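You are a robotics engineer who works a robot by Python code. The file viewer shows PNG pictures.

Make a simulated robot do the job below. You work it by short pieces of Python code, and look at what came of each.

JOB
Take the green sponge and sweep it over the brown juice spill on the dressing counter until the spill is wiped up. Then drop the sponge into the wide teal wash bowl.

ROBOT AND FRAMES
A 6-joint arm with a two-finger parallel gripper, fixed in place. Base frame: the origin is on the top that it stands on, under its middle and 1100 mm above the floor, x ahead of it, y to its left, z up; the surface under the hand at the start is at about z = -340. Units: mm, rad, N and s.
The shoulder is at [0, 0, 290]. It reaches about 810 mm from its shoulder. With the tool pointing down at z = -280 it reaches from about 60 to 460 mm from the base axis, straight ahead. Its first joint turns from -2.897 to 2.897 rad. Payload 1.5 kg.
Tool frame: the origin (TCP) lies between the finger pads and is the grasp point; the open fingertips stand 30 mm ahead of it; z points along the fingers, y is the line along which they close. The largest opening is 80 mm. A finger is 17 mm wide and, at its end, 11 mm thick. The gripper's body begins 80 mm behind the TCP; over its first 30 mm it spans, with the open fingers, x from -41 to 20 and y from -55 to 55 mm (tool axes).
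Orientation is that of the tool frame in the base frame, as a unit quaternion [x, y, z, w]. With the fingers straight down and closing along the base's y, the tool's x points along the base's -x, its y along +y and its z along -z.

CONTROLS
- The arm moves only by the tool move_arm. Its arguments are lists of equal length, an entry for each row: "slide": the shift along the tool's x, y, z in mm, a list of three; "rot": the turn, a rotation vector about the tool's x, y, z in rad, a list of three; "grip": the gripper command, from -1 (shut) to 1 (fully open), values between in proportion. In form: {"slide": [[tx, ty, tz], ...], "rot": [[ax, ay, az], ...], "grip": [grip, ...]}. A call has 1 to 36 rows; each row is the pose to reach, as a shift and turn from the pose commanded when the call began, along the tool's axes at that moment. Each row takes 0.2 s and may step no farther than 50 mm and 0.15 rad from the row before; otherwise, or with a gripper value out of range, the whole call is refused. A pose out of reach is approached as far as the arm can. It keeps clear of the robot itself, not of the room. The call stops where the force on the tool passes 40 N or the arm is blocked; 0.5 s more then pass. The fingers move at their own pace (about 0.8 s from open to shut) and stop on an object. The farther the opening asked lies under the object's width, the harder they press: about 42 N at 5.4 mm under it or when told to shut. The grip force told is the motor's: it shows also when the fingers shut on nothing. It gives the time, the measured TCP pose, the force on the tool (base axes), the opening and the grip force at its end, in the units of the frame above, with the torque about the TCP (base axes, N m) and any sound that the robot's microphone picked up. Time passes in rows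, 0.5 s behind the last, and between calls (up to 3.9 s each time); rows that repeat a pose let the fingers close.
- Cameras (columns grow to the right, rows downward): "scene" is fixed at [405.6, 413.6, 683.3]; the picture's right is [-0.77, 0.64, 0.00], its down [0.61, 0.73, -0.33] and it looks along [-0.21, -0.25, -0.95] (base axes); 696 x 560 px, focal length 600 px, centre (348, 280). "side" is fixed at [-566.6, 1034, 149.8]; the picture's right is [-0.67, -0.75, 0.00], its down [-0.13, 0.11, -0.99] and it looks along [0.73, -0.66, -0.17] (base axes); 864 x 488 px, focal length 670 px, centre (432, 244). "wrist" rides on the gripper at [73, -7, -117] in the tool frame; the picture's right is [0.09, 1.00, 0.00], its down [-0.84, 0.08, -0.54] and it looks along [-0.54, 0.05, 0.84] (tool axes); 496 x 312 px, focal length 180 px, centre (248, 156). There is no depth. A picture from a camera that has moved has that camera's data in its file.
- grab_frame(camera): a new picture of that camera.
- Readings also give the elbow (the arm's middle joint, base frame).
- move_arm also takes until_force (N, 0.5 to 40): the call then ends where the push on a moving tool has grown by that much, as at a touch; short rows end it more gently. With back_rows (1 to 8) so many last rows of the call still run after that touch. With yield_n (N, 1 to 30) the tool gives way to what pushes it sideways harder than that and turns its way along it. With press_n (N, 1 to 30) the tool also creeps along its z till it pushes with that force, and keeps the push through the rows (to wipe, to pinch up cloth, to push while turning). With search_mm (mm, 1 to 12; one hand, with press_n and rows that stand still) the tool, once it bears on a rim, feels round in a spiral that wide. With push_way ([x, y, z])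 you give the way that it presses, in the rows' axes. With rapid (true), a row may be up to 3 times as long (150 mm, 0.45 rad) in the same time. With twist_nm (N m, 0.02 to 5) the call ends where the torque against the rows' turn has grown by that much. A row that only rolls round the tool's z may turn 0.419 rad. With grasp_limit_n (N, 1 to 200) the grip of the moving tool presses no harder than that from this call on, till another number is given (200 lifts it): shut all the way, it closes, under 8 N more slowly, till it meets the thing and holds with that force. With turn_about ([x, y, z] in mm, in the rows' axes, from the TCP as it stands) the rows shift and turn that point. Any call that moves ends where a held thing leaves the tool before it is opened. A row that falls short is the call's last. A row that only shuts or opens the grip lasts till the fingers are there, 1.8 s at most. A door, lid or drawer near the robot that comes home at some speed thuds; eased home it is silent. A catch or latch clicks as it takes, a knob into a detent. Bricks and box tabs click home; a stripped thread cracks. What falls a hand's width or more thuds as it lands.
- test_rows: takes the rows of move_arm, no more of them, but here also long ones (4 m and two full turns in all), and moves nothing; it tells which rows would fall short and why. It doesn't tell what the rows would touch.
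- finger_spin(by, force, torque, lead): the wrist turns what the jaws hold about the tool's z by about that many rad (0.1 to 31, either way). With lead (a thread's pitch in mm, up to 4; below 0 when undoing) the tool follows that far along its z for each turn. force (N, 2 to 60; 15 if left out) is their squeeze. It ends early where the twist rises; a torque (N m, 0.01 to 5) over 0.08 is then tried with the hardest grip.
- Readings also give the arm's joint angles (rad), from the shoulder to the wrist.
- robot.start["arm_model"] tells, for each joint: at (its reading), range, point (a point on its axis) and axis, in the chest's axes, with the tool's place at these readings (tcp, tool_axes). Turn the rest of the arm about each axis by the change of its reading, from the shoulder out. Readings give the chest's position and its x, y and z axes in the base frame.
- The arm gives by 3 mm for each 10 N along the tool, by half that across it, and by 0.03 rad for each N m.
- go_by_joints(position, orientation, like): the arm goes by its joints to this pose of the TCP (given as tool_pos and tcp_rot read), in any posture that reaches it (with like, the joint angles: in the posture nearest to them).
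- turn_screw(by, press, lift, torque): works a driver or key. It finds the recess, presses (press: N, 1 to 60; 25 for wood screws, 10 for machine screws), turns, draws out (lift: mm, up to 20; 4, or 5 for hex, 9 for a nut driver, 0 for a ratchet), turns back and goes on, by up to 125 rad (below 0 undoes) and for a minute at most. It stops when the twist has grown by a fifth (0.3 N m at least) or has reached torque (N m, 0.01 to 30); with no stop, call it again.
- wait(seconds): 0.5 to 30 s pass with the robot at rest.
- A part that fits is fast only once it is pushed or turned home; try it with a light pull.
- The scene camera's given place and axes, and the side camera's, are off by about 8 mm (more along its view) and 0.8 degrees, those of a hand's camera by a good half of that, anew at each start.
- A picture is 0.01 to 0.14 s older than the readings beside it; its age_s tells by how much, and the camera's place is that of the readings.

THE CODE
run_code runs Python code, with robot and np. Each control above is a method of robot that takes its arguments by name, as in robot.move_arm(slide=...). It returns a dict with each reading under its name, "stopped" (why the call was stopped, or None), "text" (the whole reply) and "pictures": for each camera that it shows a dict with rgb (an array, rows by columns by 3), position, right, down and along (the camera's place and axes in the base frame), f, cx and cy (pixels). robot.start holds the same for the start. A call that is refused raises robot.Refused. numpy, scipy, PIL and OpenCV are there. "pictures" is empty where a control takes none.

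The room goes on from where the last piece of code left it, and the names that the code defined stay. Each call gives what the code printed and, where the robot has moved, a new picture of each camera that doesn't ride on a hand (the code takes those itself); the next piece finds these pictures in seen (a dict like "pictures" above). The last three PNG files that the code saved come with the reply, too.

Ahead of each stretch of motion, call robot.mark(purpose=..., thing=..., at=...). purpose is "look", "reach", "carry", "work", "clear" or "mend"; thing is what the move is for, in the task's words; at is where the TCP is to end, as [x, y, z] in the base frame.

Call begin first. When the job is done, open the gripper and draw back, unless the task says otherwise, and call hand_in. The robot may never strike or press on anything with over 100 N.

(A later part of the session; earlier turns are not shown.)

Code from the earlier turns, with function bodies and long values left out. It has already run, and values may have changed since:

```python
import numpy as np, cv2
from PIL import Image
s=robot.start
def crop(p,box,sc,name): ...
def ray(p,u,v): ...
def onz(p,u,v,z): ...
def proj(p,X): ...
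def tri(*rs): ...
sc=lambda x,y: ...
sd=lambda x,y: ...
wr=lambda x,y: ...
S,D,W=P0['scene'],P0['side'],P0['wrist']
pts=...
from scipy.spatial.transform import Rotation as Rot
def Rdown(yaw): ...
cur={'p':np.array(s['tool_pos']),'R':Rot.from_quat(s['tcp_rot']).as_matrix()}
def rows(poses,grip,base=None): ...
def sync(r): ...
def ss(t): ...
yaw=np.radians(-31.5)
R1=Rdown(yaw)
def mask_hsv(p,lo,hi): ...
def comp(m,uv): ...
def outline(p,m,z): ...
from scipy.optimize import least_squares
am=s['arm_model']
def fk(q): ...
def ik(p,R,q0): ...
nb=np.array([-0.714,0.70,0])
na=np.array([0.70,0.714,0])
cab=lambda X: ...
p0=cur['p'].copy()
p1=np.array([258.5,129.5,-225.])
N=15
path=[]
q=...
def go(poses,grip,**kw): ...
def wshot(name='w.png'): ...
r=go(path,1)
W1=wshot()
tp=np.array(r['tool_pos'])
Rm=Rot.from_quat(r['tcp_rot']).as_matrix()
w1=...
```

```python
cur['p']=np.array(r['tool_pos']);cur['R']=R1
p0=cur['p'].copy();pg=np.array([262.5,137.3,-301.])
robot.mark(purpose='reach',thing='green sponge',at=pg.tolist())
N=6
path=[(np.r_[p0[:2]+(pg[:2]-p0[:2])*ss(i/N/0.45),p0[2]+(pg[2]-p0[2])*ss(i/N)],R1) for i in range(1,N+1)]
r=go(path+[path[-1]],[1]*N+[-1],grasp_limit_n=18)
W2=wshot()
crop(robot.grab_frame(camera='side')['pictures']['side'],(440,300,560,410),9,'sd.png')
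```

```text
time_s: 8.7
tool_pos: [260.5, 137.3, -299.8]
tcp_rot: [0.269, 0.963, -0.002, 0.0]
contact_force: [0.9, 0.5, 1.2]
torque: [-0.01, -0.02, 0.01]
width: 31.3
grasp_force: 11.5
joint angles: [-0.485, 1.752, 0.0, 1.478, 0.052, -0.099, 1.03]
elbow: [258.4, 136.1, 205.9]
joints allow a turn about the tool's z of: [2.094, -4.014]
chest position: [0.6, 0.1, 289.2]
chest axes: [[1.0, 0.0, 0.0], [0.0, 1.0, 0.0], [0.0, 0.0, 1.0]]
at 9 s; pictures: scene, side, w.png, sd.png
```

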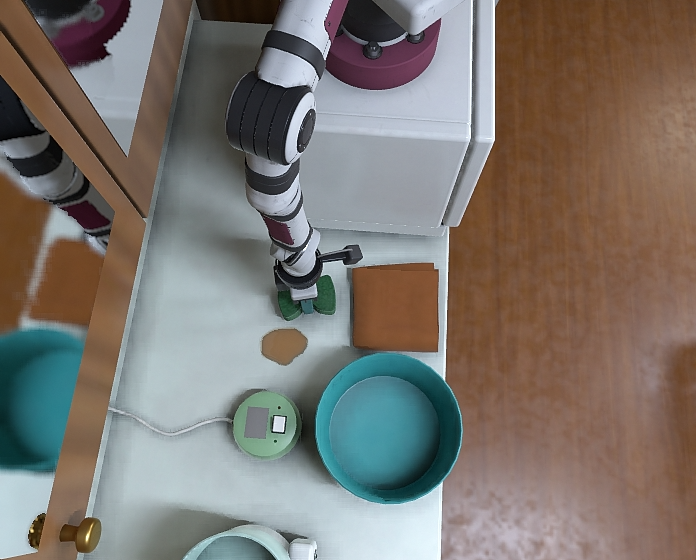

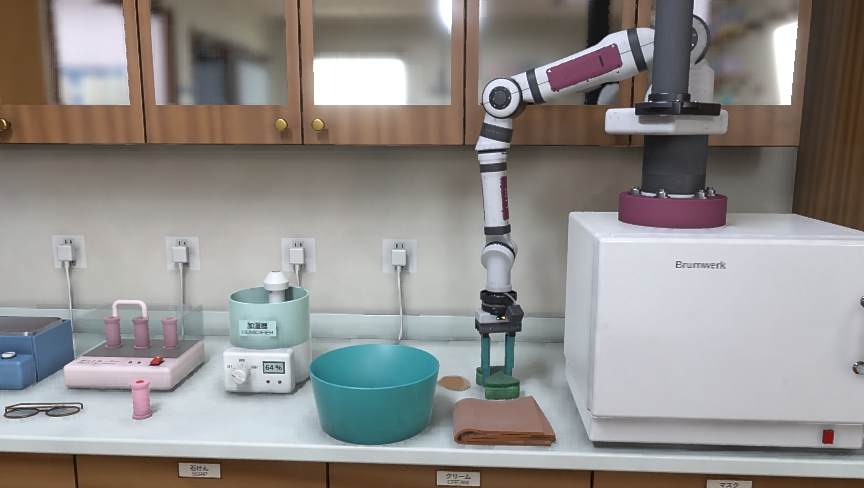

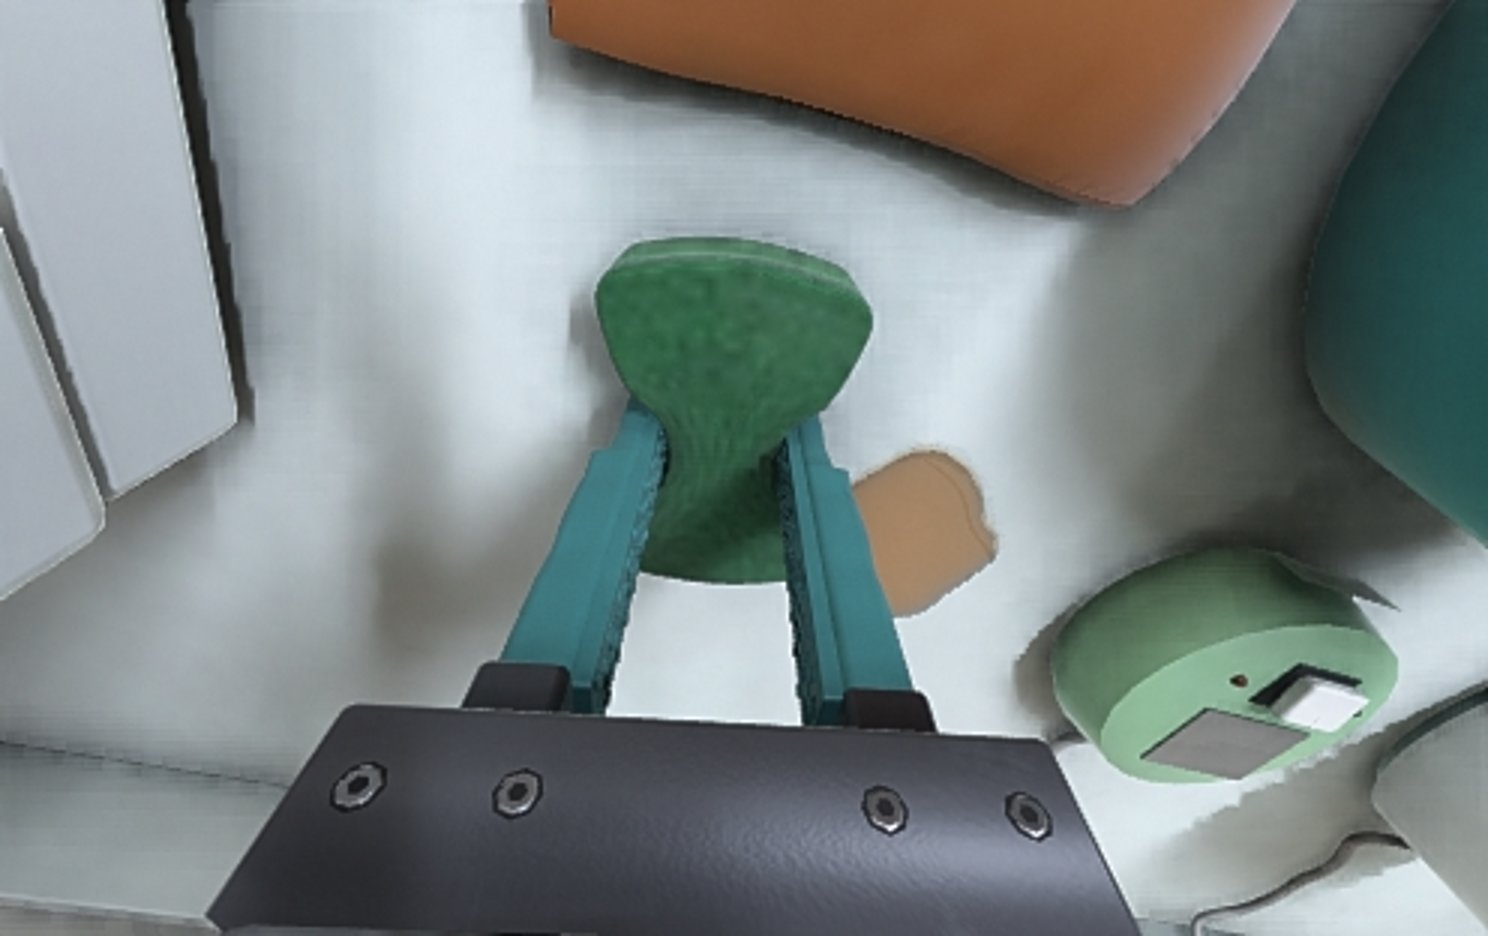

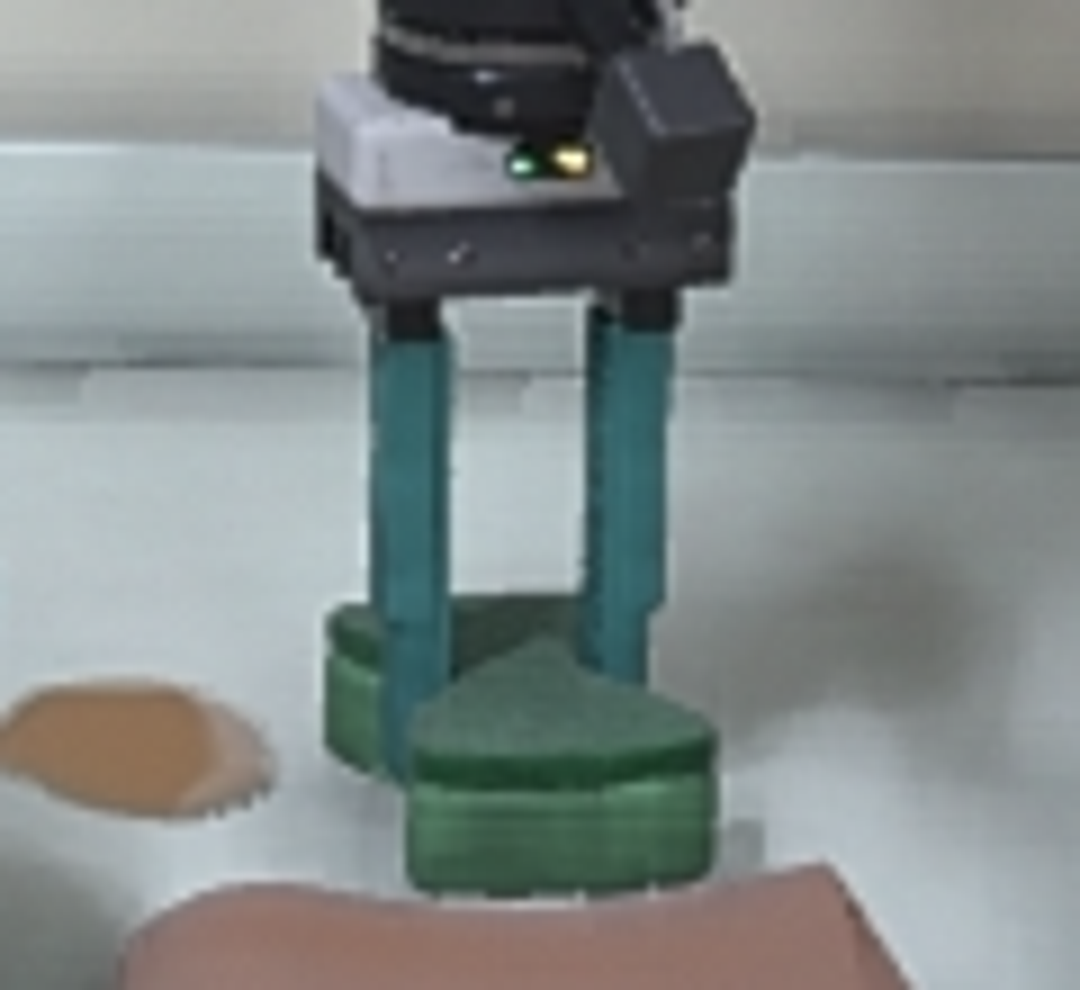

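```python
C=np.array([343.,172.,0])
def wp(x,y,z): return C+R1@np.array([x,y,0.])+[0,0,z]
cur['p']=np.array([261.5,137.3,-300.4])
p0=cur['p'].copy();p1=wp(55,-13,-300.5)
robot.mark(purpose='carry',thing='green sponge',at=p1.tolist())
fr=[0.03,0.25,0.6,0.9,1,1];dz=[8,15,16,11,4,0]
r=go([(p0+(p1-p0)*f+[0,0,h],R1) for f,h in zip(fr,dz)],-1)
if not r['stopped']:
    z=p1[2];N=24
    loop=[(wp(55*np.cos(2*np.pi*i/N),-13+26*ss((i-10)/4),z),R1) for i in range(0,N+1)]
    robot.mark(purpose='work',thing='brown juice spill',at=loop[-1][0].tolist())
    r=go(loop,-1,press_n=5)
W3=wshot()
crop(robot.grab_frame(camera='side')['pictures']['side'],(410,300,530,410),9,'sd.png')
crop(robot.grab_frame(camera='scene')['pictures']['scene'],(230,270,370,400),7,'sc.png')
```

```text
time_s: 10.3
tool_pos: [289.6, 188.4, -298.8]
tcp_rot: [0.27, 0.963, 0.0, 0.0]
contact_force: [-0.2, 0.1, 1.9]
torque: [0.01, 0.0, 0.0]
width: 27.0
grasp_force: 14.5
joint angles: [-0.579, 1.772, 0.0, 1.276, -0.019, 0.108, 1.091]
elbow: [242.9, 156.0, 198.6]
joints allow a turn about the tool's z of: [1.92, -4.189]
chest position: [0.6, 0.1, 289.2]
chest axes: [[1.0, 0.0, 0.0], [0.0, 1.0, 0.0], [0.0, 0.0, 1.0]]
time_s: 15.6
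tool_pos: [303.0, 209.9, -302.1]
tcp_rot: [0.271, 0.962, 0.0, 0.004]
contact_force: [2.7, -1.8, 4.9]
torque: [-0.03, -0.07, 0.01]
width: 26.4
grasp_force: 15.1
joint angles: [-0.611, 1.805, 0.0, 1.141, -0.086, 0.222, 1.133]
elbow: [233.8, 165.2, 189.0]
joints allow a turn about the tool's z of: [1.92, -4.189]
chest position: [0.6, 0.1, 289.2]
chest axes: [[1.0, 0.0, 0.0001], [0.0, 1.0, 0.0], [-0.0001, 0.0, 1.0]]
at 16 s; pictures: scene, side, w.png, sd.png, sc.png
```

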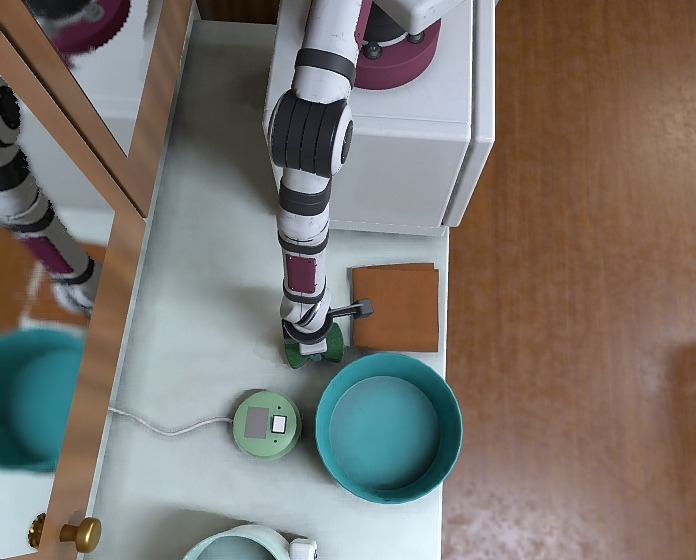

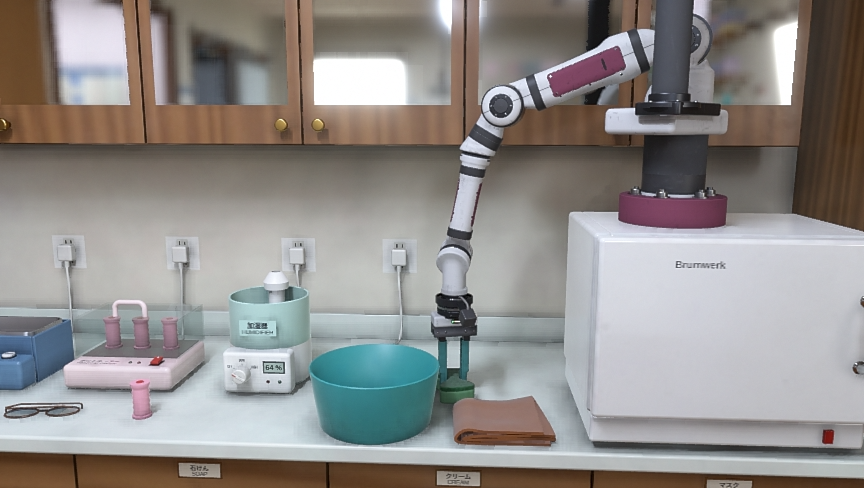

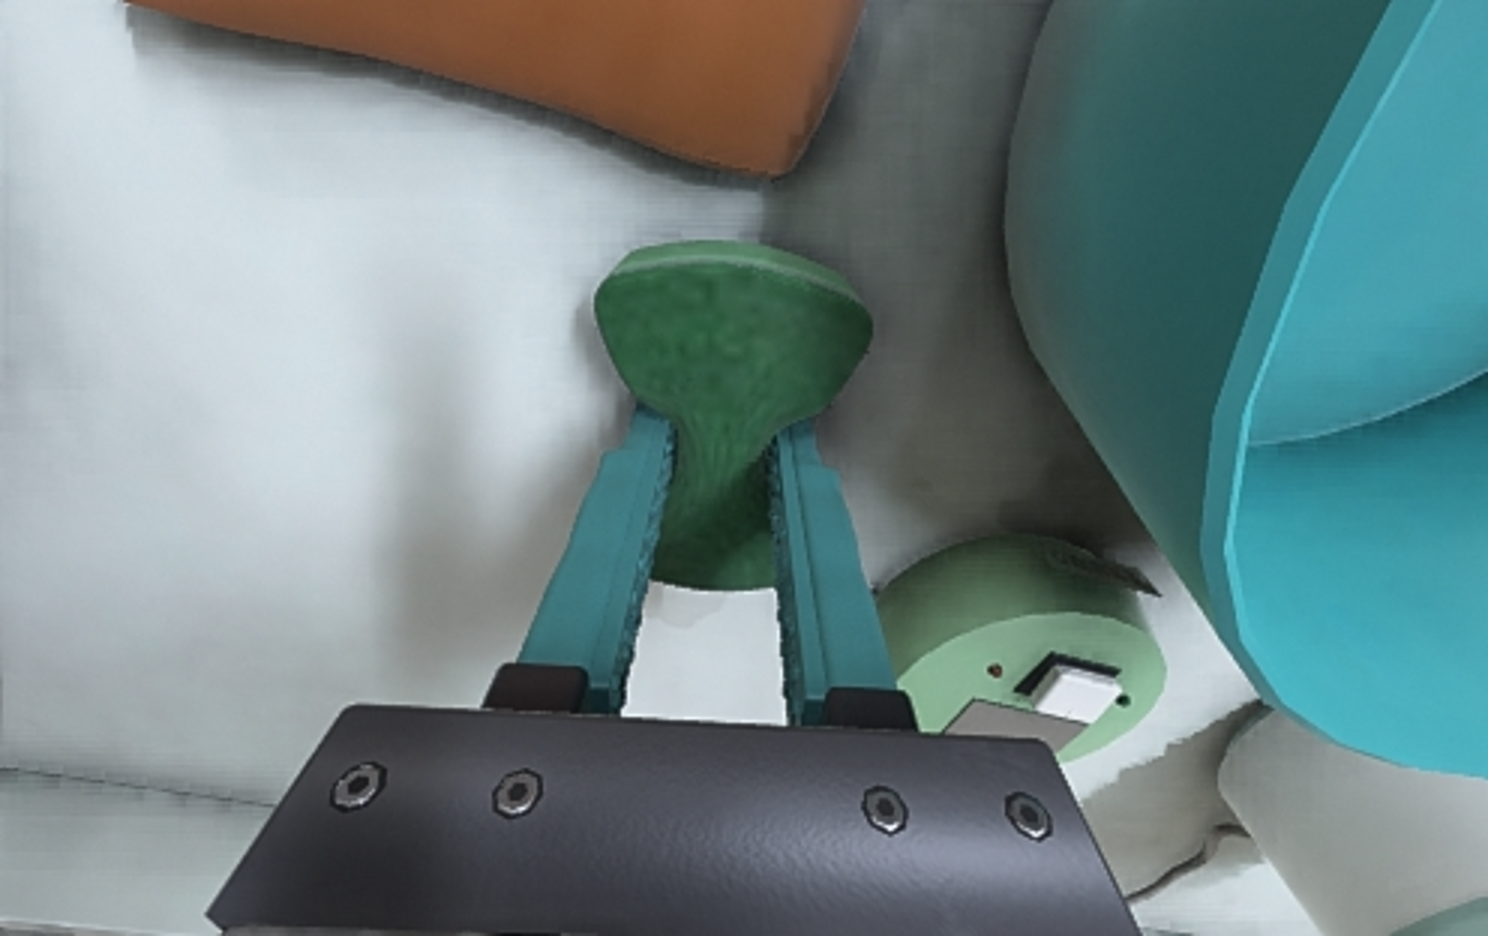

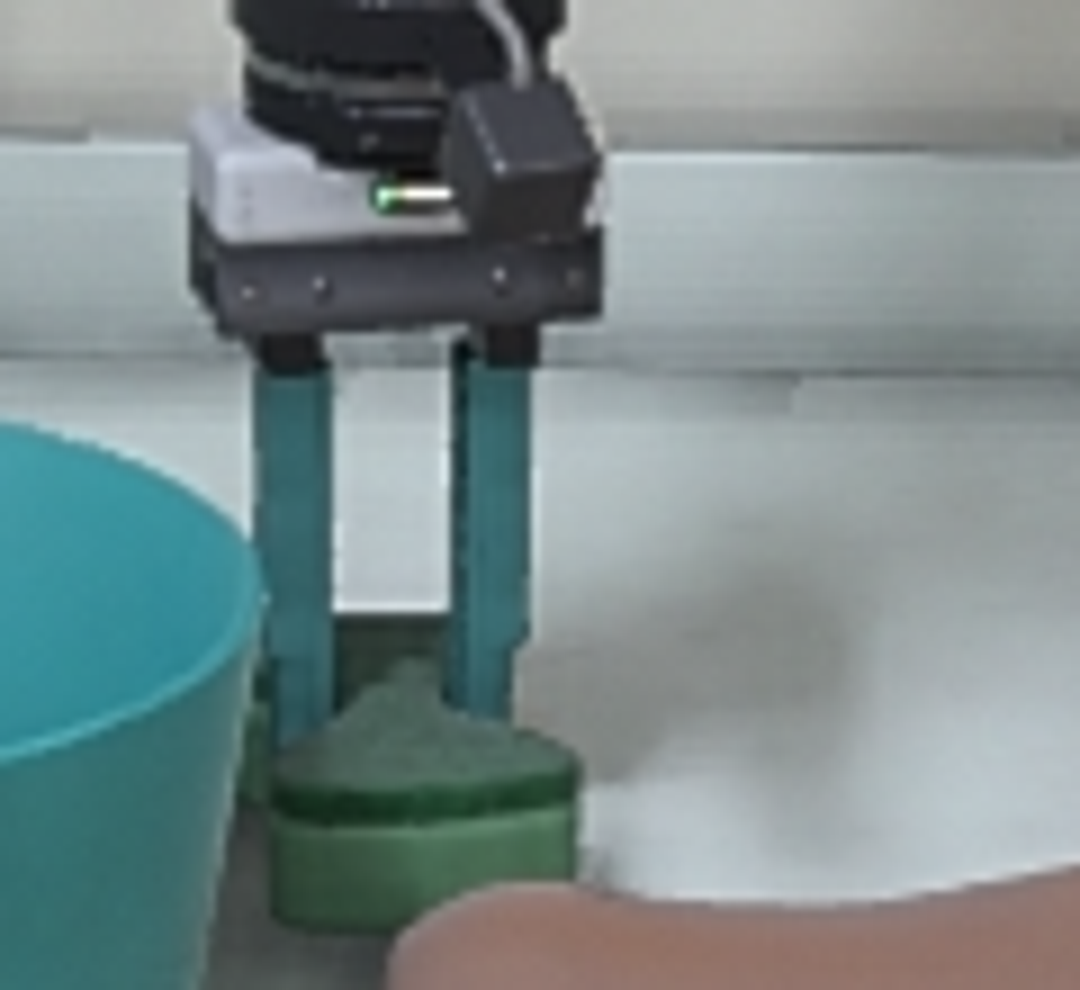

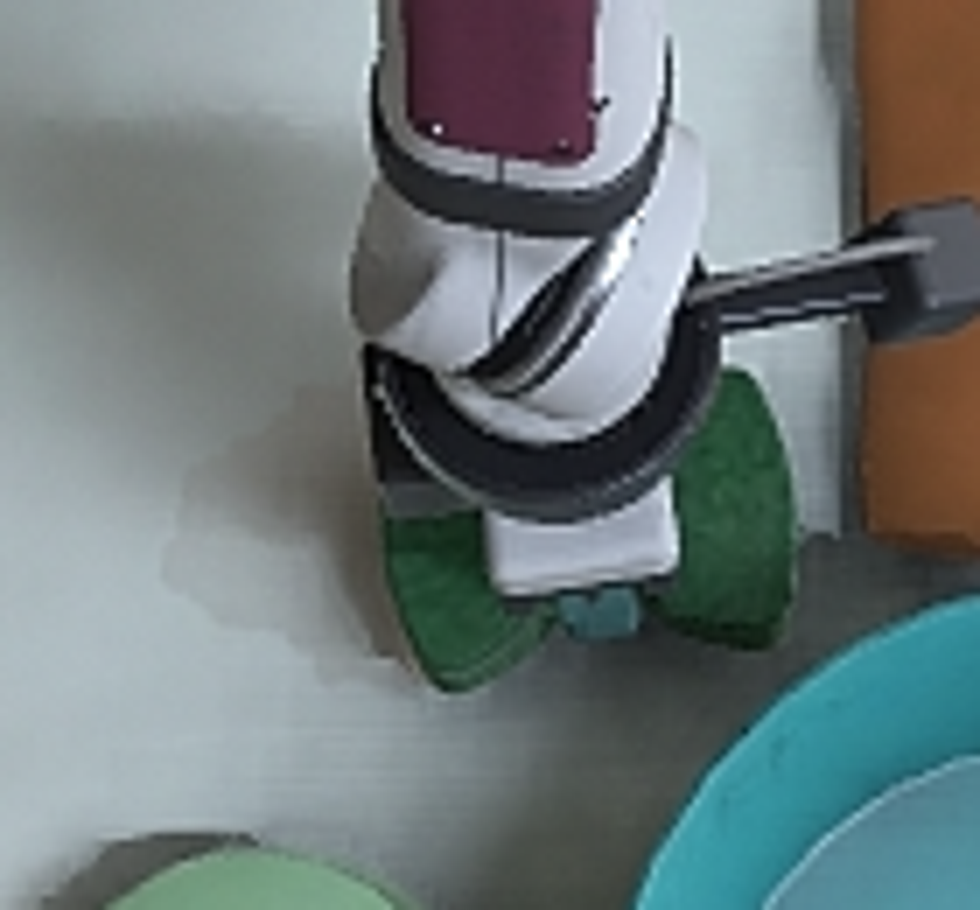

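```python
cur['R']=R1
z=cur['p'][2];N=26
loop=[(wp(-2+57*np.cos(2*np.pi*i/N),12-4*ss(i/6)-16*ss((i-11)/4),z),R1) for i in range(1,N+1)]
robot.mark(purpose='work',thing='brown juice spill',at=loop[-1][0].tolist())
r=go(loop,-1,press_n=6)
W4=wshot()
crop(robot.grab_frame(camera='side')['pictures']['side'],(410,300,530,410),9,'sd.png')
crop(robot.grab_frame(camera='scene')['pictures']['scene'],(230,270,370,400),7,'sc.png')
```

```text
time_s: 21.3
tool_pos: [292.8, 194.7, -302.5]
tcp_rot: [0.271, 0.962, 0.0, 0.003]
contact_force: [2.5, -2.2, 6.4]
torque: [-0.08, -0.11, -0.04]
width: 26.4
grasp_force: 15.1
joint angles: [-0.59, 1.787, 0.0, 1.232, -0.075, 0.136, 1.145]
elbow: [238.6, 160.7, 197.1]
joints allow a turn about the tool's z of: [1.92, -4.189]
chest position: [0.6, 0.1, 289.2]
chest axes: [[1.0, 0.0, 0.0001], [0.0, 1.0, 0.0], [-0.0001, 0.0, 1.0]]
at 21 s; pictures: scene, side, w.png, sd.png, sc.png
```

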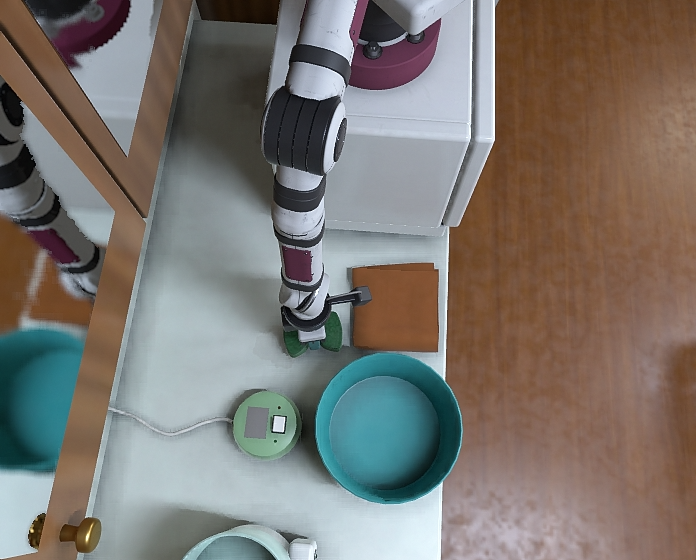

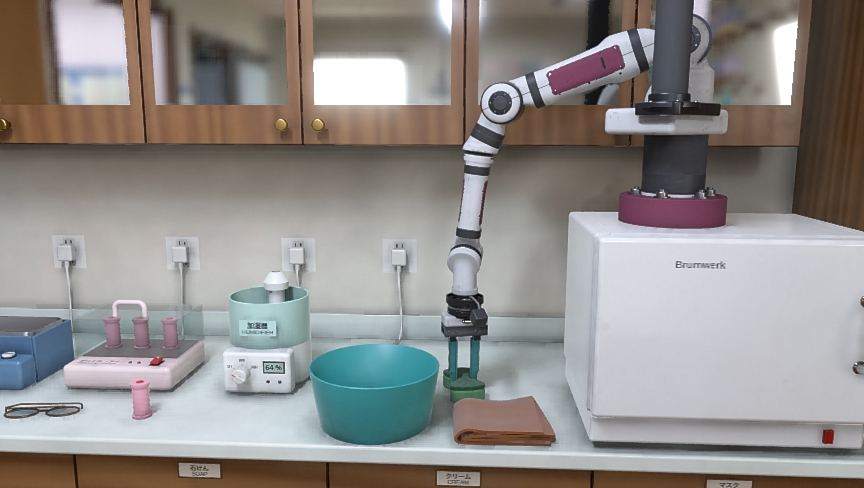

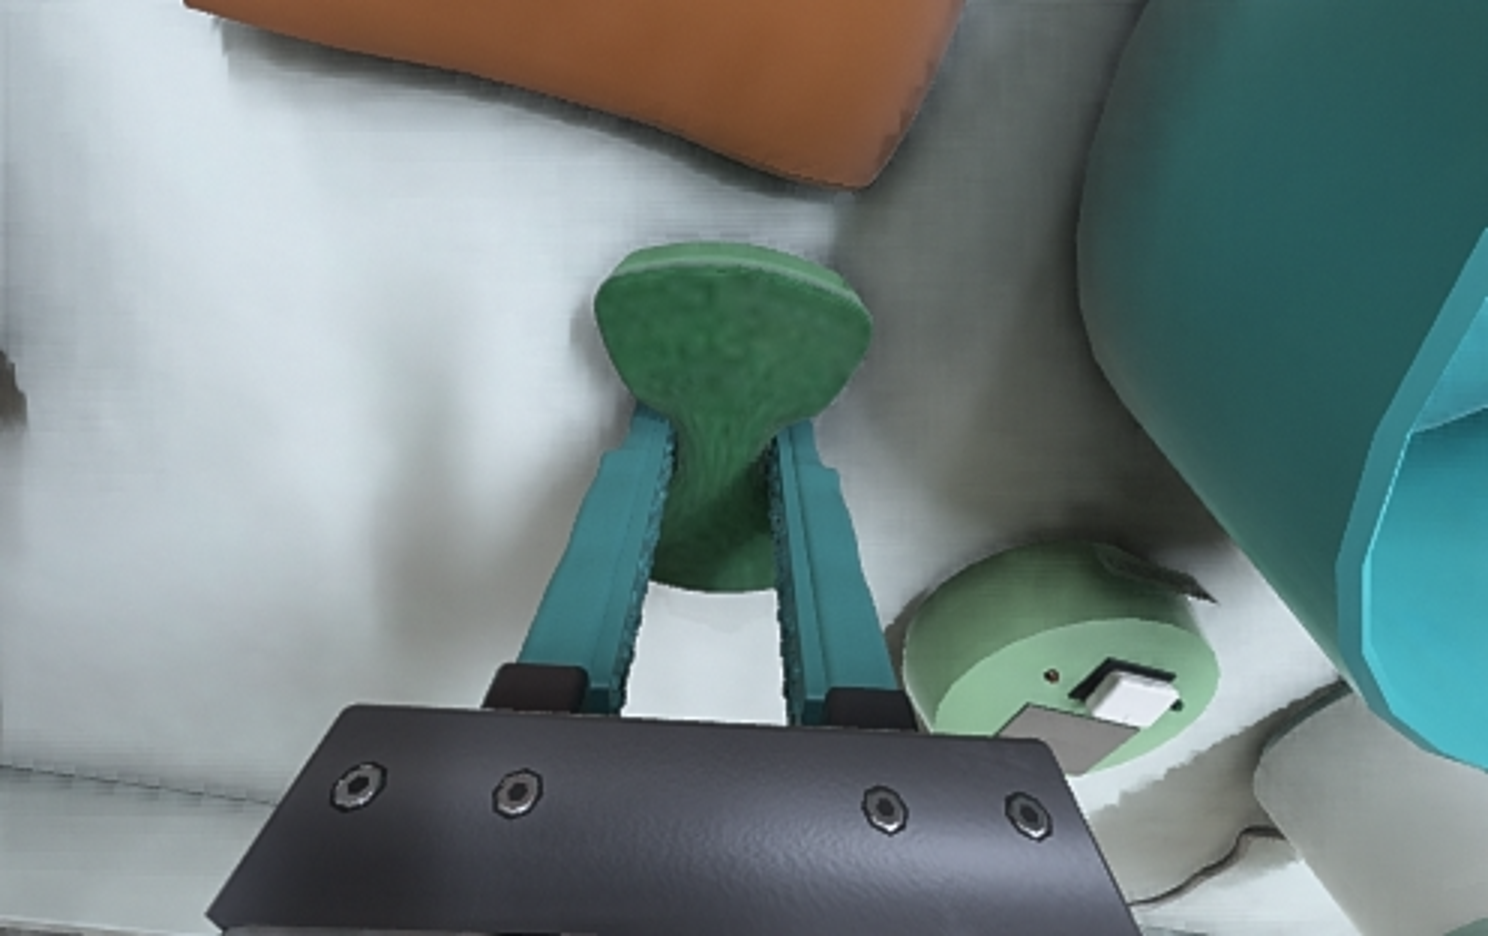

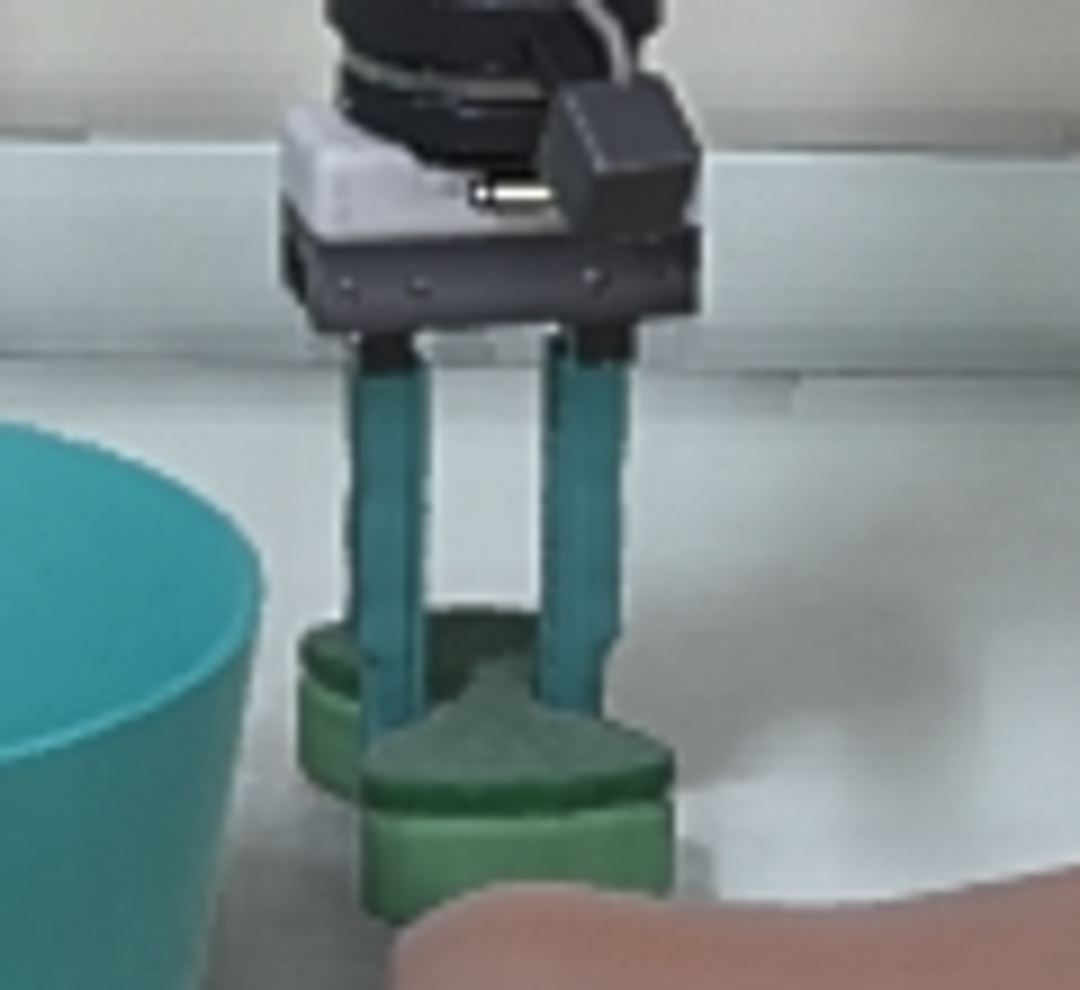

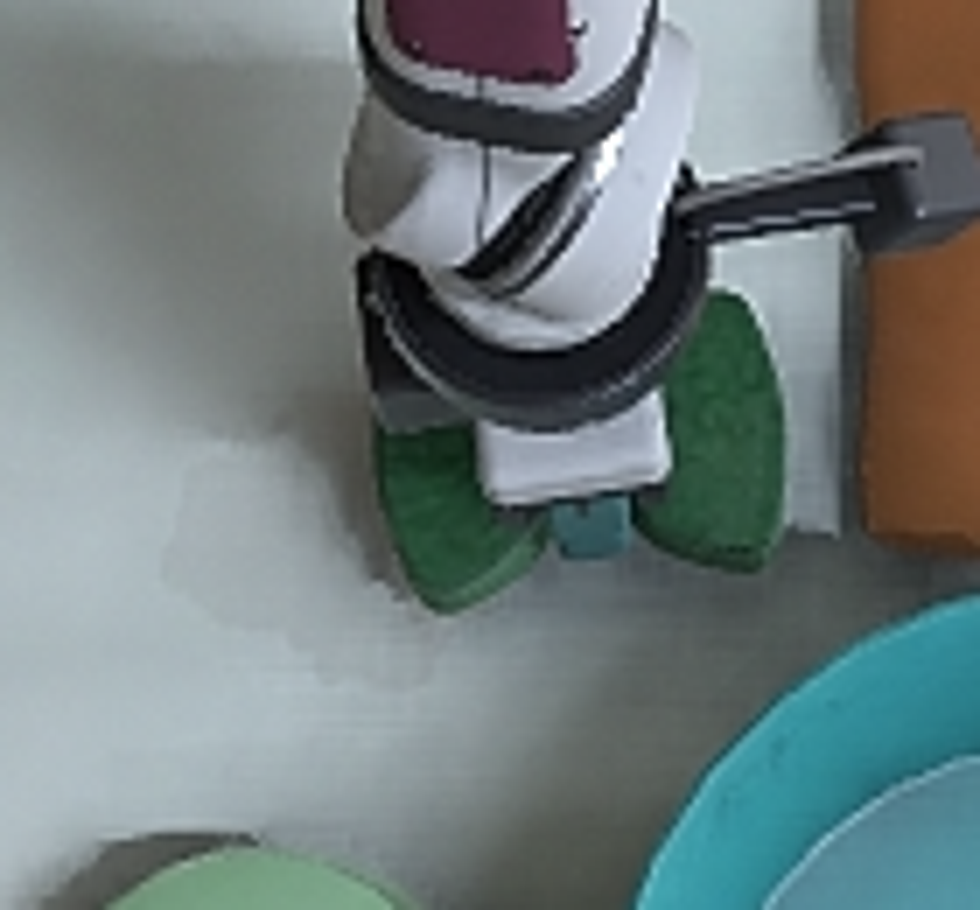

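```python
def avg(cam,n=6):
    return np.mean([robot.grab_frame(camera=cam)['pictures'][cam]['rgb'].astype(float) for _ in range(n)],0)
def tint(A,name):
    B=A[290:400,220:350]
    t=np.log(B[...,0]/B[...,2].clip(1)+1e-3)
    g=B.mean(2);h=np.log(g/cv2.GaussianBlur(g,(0,0),5))
    im=np.hstack([np.clip((t+0.12)/0.2,0,1),np.clip((g-130)/70,0,1)])
    Image.fromarray((im*255).astype(np.uint8)).resize((1560,660),Image.BICUBIC).save(name)
    print('in',A[345:353,259:268].mean((0,1)),'out',A[359:366,253:262].mean((0,1)),A[345:353,243:251].mean((0,1)))
A4=avg('scene');tint(A4,'t.png')
for uv in [(253,351),(256,336),(272,326),(276,367),(290,368)]:
    X=onz(S,*uv,-340)-[341.2,163.9,0];print(uv,(X@R1)[:2])
```

```text
code10:7: RuntimeWarning: divide by zero encountered in log
  g=B.mean(2);h=np.log(g/cv2.GaussianBlur(g,(0,0),5))
in [161.333 172.741 176.199] out [170.106 183.833 188.069] [174.76  187.875 192.901]
(253, 351) [-54.759   2.619]
(256, 336) [-47.049 -23.152]
(272, 326) [-17.516 -36.987]
(276, 367) [-18.349  36.203]
(290, 368) [ 5.229 41.427]
at 21 s; pictures: t.png
```

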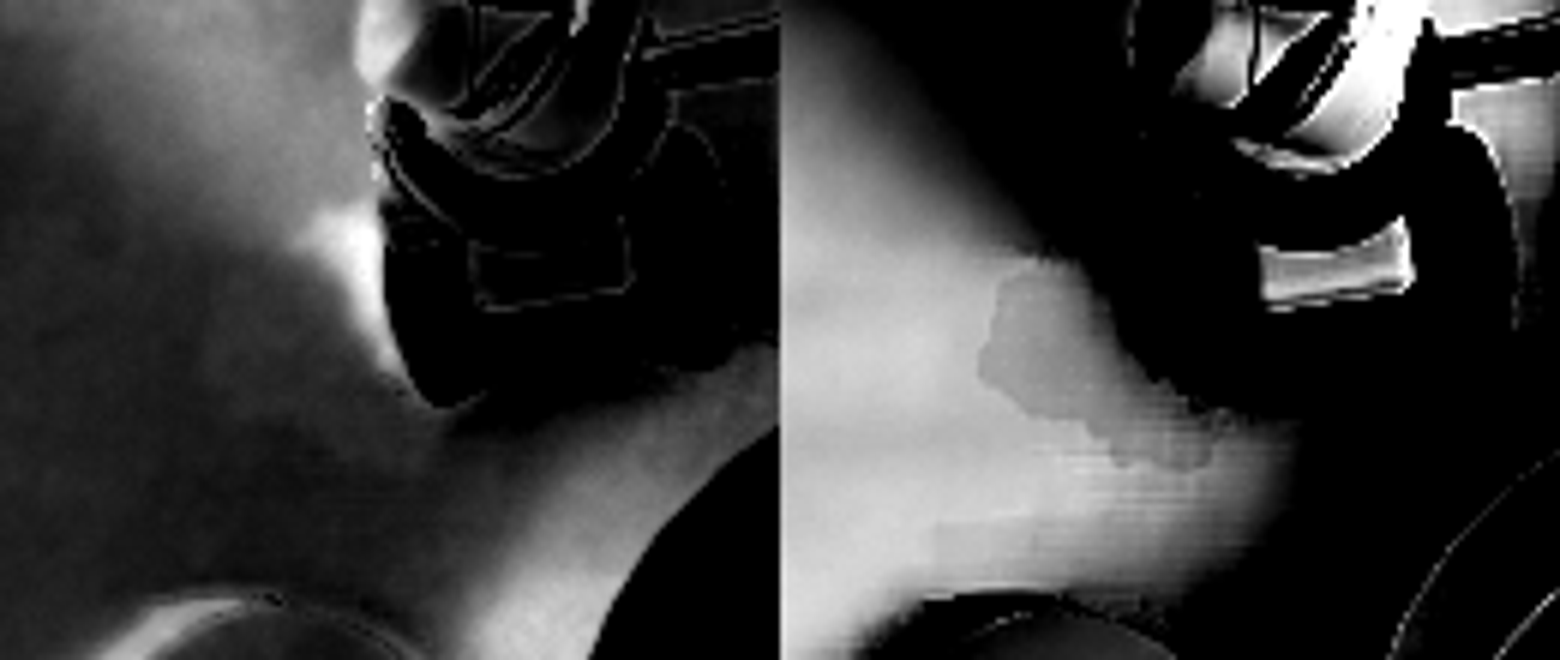

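```python
cur['R']=R1
z=cur['p'][2];N=28
loop=[(wp(-3+58*np.cos(2*np.pi*i/N),-8-8*ss(i/3)+34*ss((i-11.5)/5),z),R1) for i in range(1,N+1)]
robot.mark(purpose='work',thing='brown juice spill',at=loop[-1][0].tolist())
r=go(loop,-1,press_n=6)
W5=wshot()
A5=avg('scene');tint(A5,'t.png')
crop({'rgb':A5.astype(np.uint8)},(230,270,370,400),7,'sc.png')
```

```text
time_s: 27.2
tool_pos: [305.9, 216.1, -302.9]
tcp_rot: [0.27, 0.963, 0.0, 0.003]
contact_force: [4.1, -1.9, 6.3]
torque: [-0.05, -0.13, 0.03]
width: 26.4
grasp_force: 15.1
joint angles: [-0.62, 1.813, 0.0, 1.112, -0.093, 0.244, 1.136]
elbow: [231.4, 163.0, 187.8]
joints allow a turn about the tool's z of: [1.92, -4.189]
chest position: [0.6, 0.1, 289.2]
chest axes: [[1.0, 0.0, 0.0001], [0.0, 1.0, 0.0], [-0.0001, 0.0, 1.0]]
in [148.218 158.299 160.238] out [170.161 183.95  188.495] [165.583 177.398 181.49 ]
at 27 s; pictures: scene, side, w.png, t.png, sc.png
```

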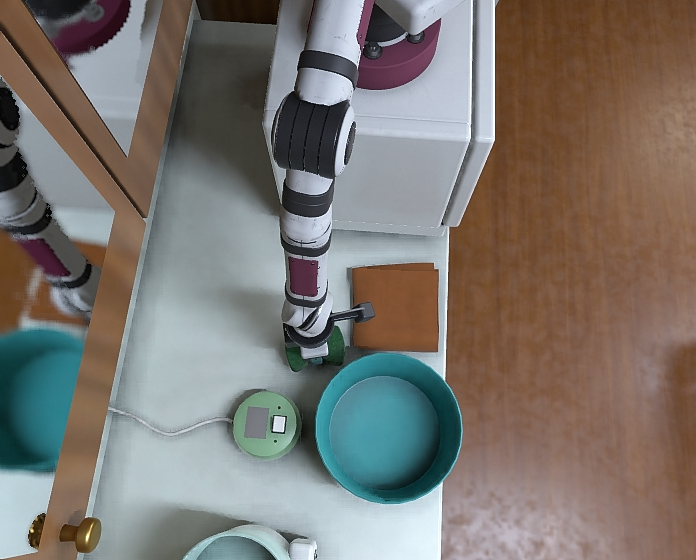

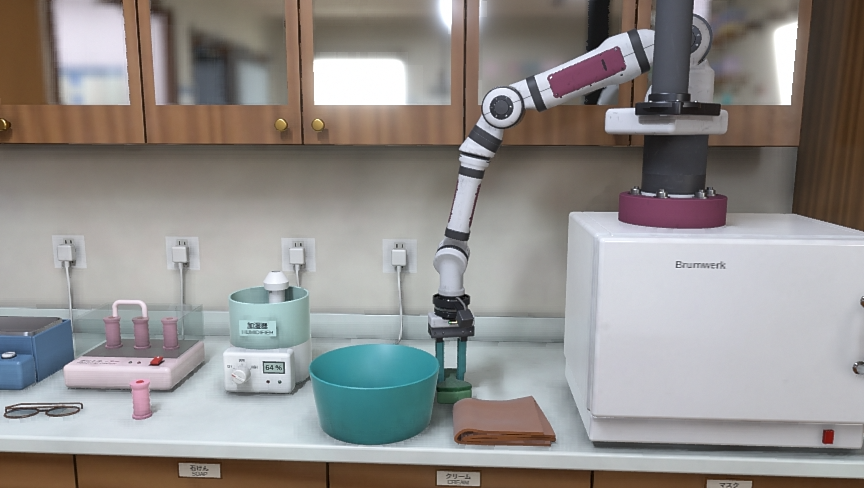

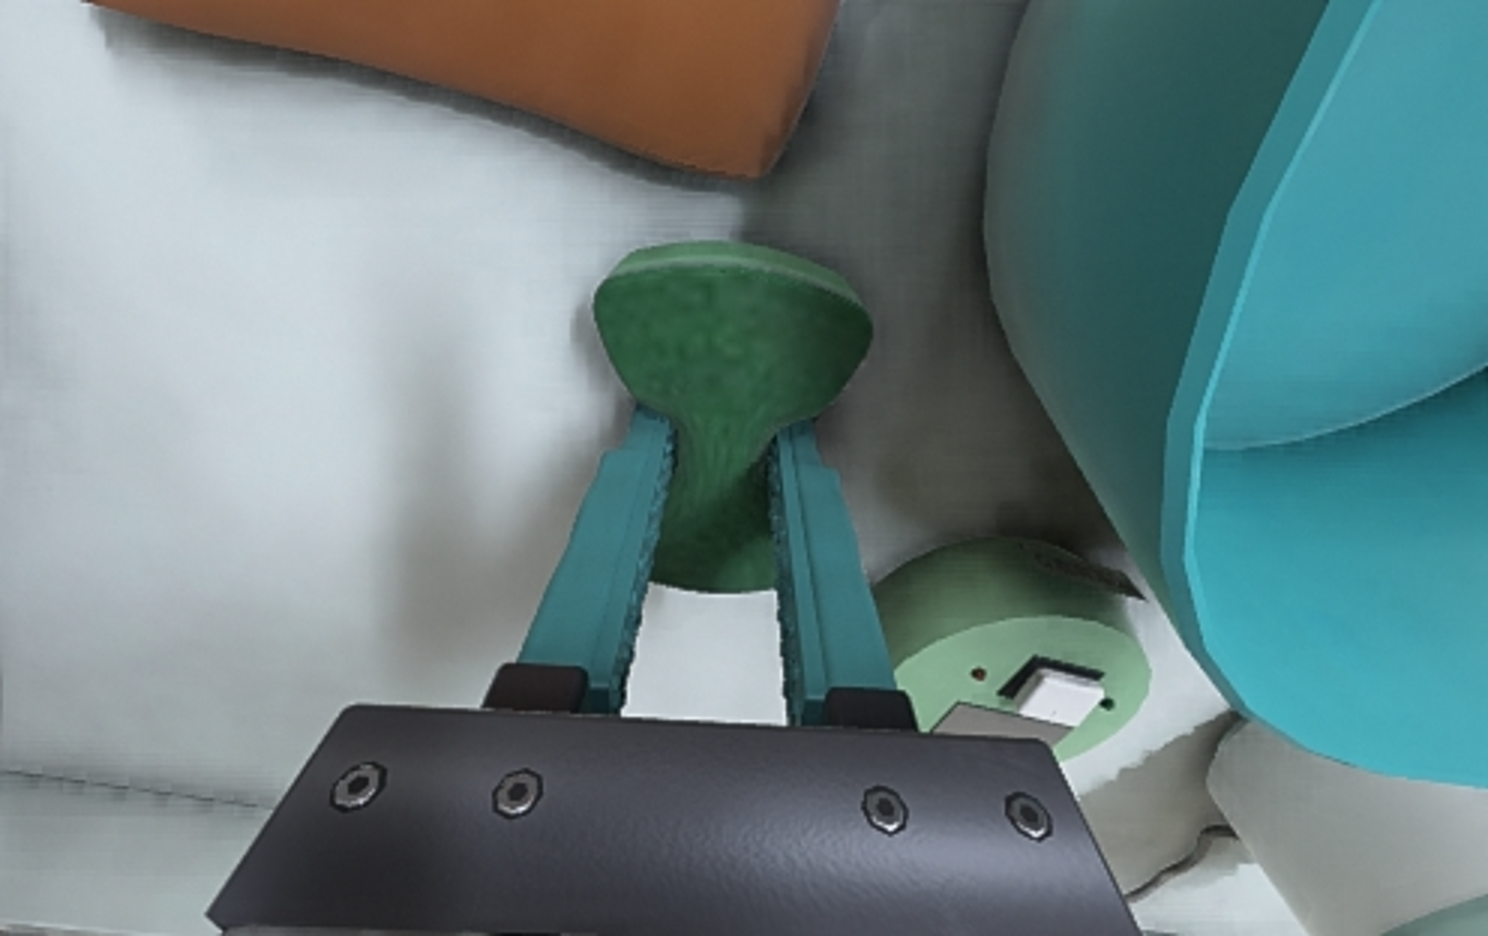

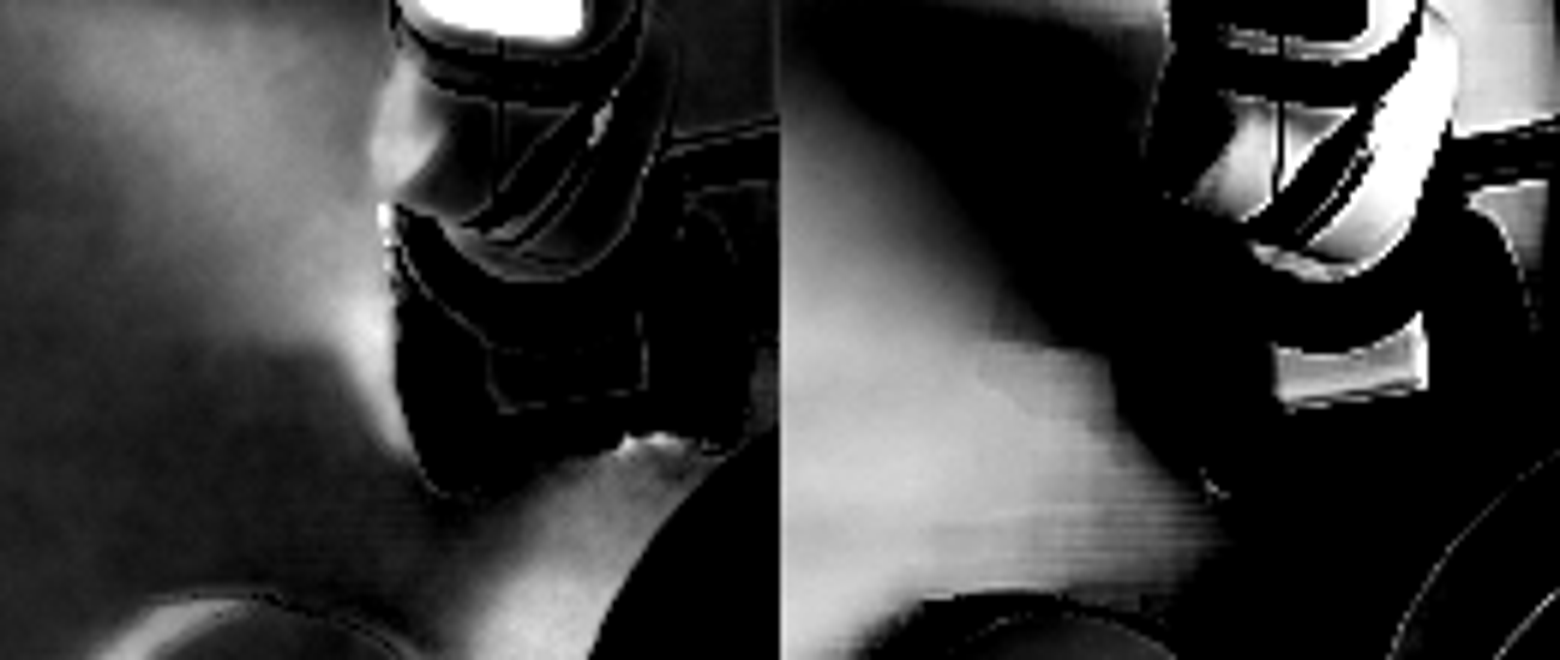

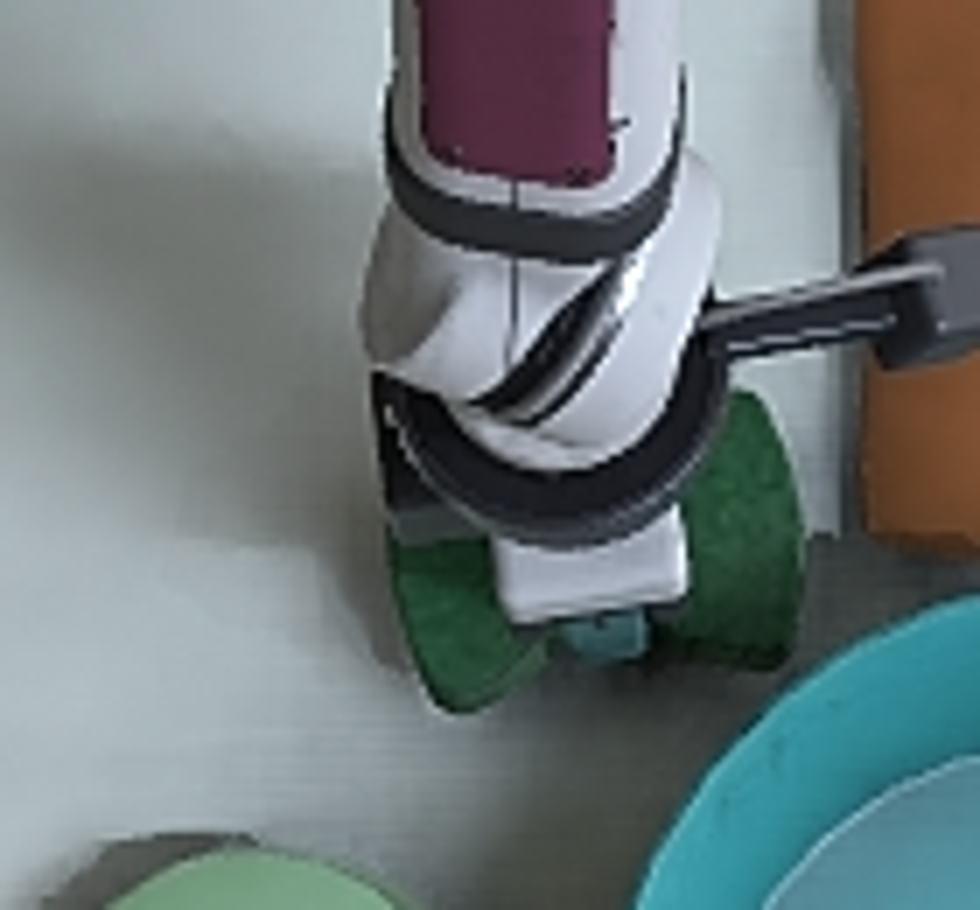

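```python
cur['R']=R1
p0=cur['p'].copy();pb=np.array([295.,379.,-255.])
fr=[0,0,0,0.02,0.12,0.32,0.56,0.79,0.94,1,1,1]
zs=[-292,-262,-225,-192,-171,-163,-163,-168,-187,-217,-243,-255]
path=[(np.r_[p0[:2]+(pb[:2]-p0[:2])*f,z],R1) for f,z in zip(fr,zs)]
t=robot.test_rows(**rows(path,-1))['text'];print(t)
if 'every row' in t:
    robot.mark(purpose='carry',thing='green sponge',at=pb.tolist())
    r=go(path,-1)
    W6=wshot()
    A6=avg('scene');tint(A6,'t.png')
    crop({'rgb':A6.astype(np.uint8)},(220,240,480,520),4,'sc.png')
```

```text
every row is in reach
time_s: 30.0
tool_pos: [292.7, 379.9, -257.6]
tcp_rot: [0.272, 0.962, 0.0, 0.001]
contact_force: [0.6, -0.4, -0.9]
torque: [-0.02, -0.01, -0.02]
width: 26.1
grasp_force: 15.3
joint angles: [-0.915, 1.929, 0.0, 0.487, -0.222, 0.843, 1.243]
elbow: [165.5, 213.9, 154.6]
joints allow a turn about the tool's z of: [1.745, -4.189]
chest position: [0.6, 0.1, 289.2]
chest axes: [[1.0, 0.0, 0.0], [0.0, 1.0, 0.0], [0.0, 0.0, 1.0]]
in [145.782 154.498 154.91 ] out [143.72  152.783 153.101] [152.008 161.456 162.849]
at 30 s; pictures: scene, side, w.png, t.png, sc.png
```

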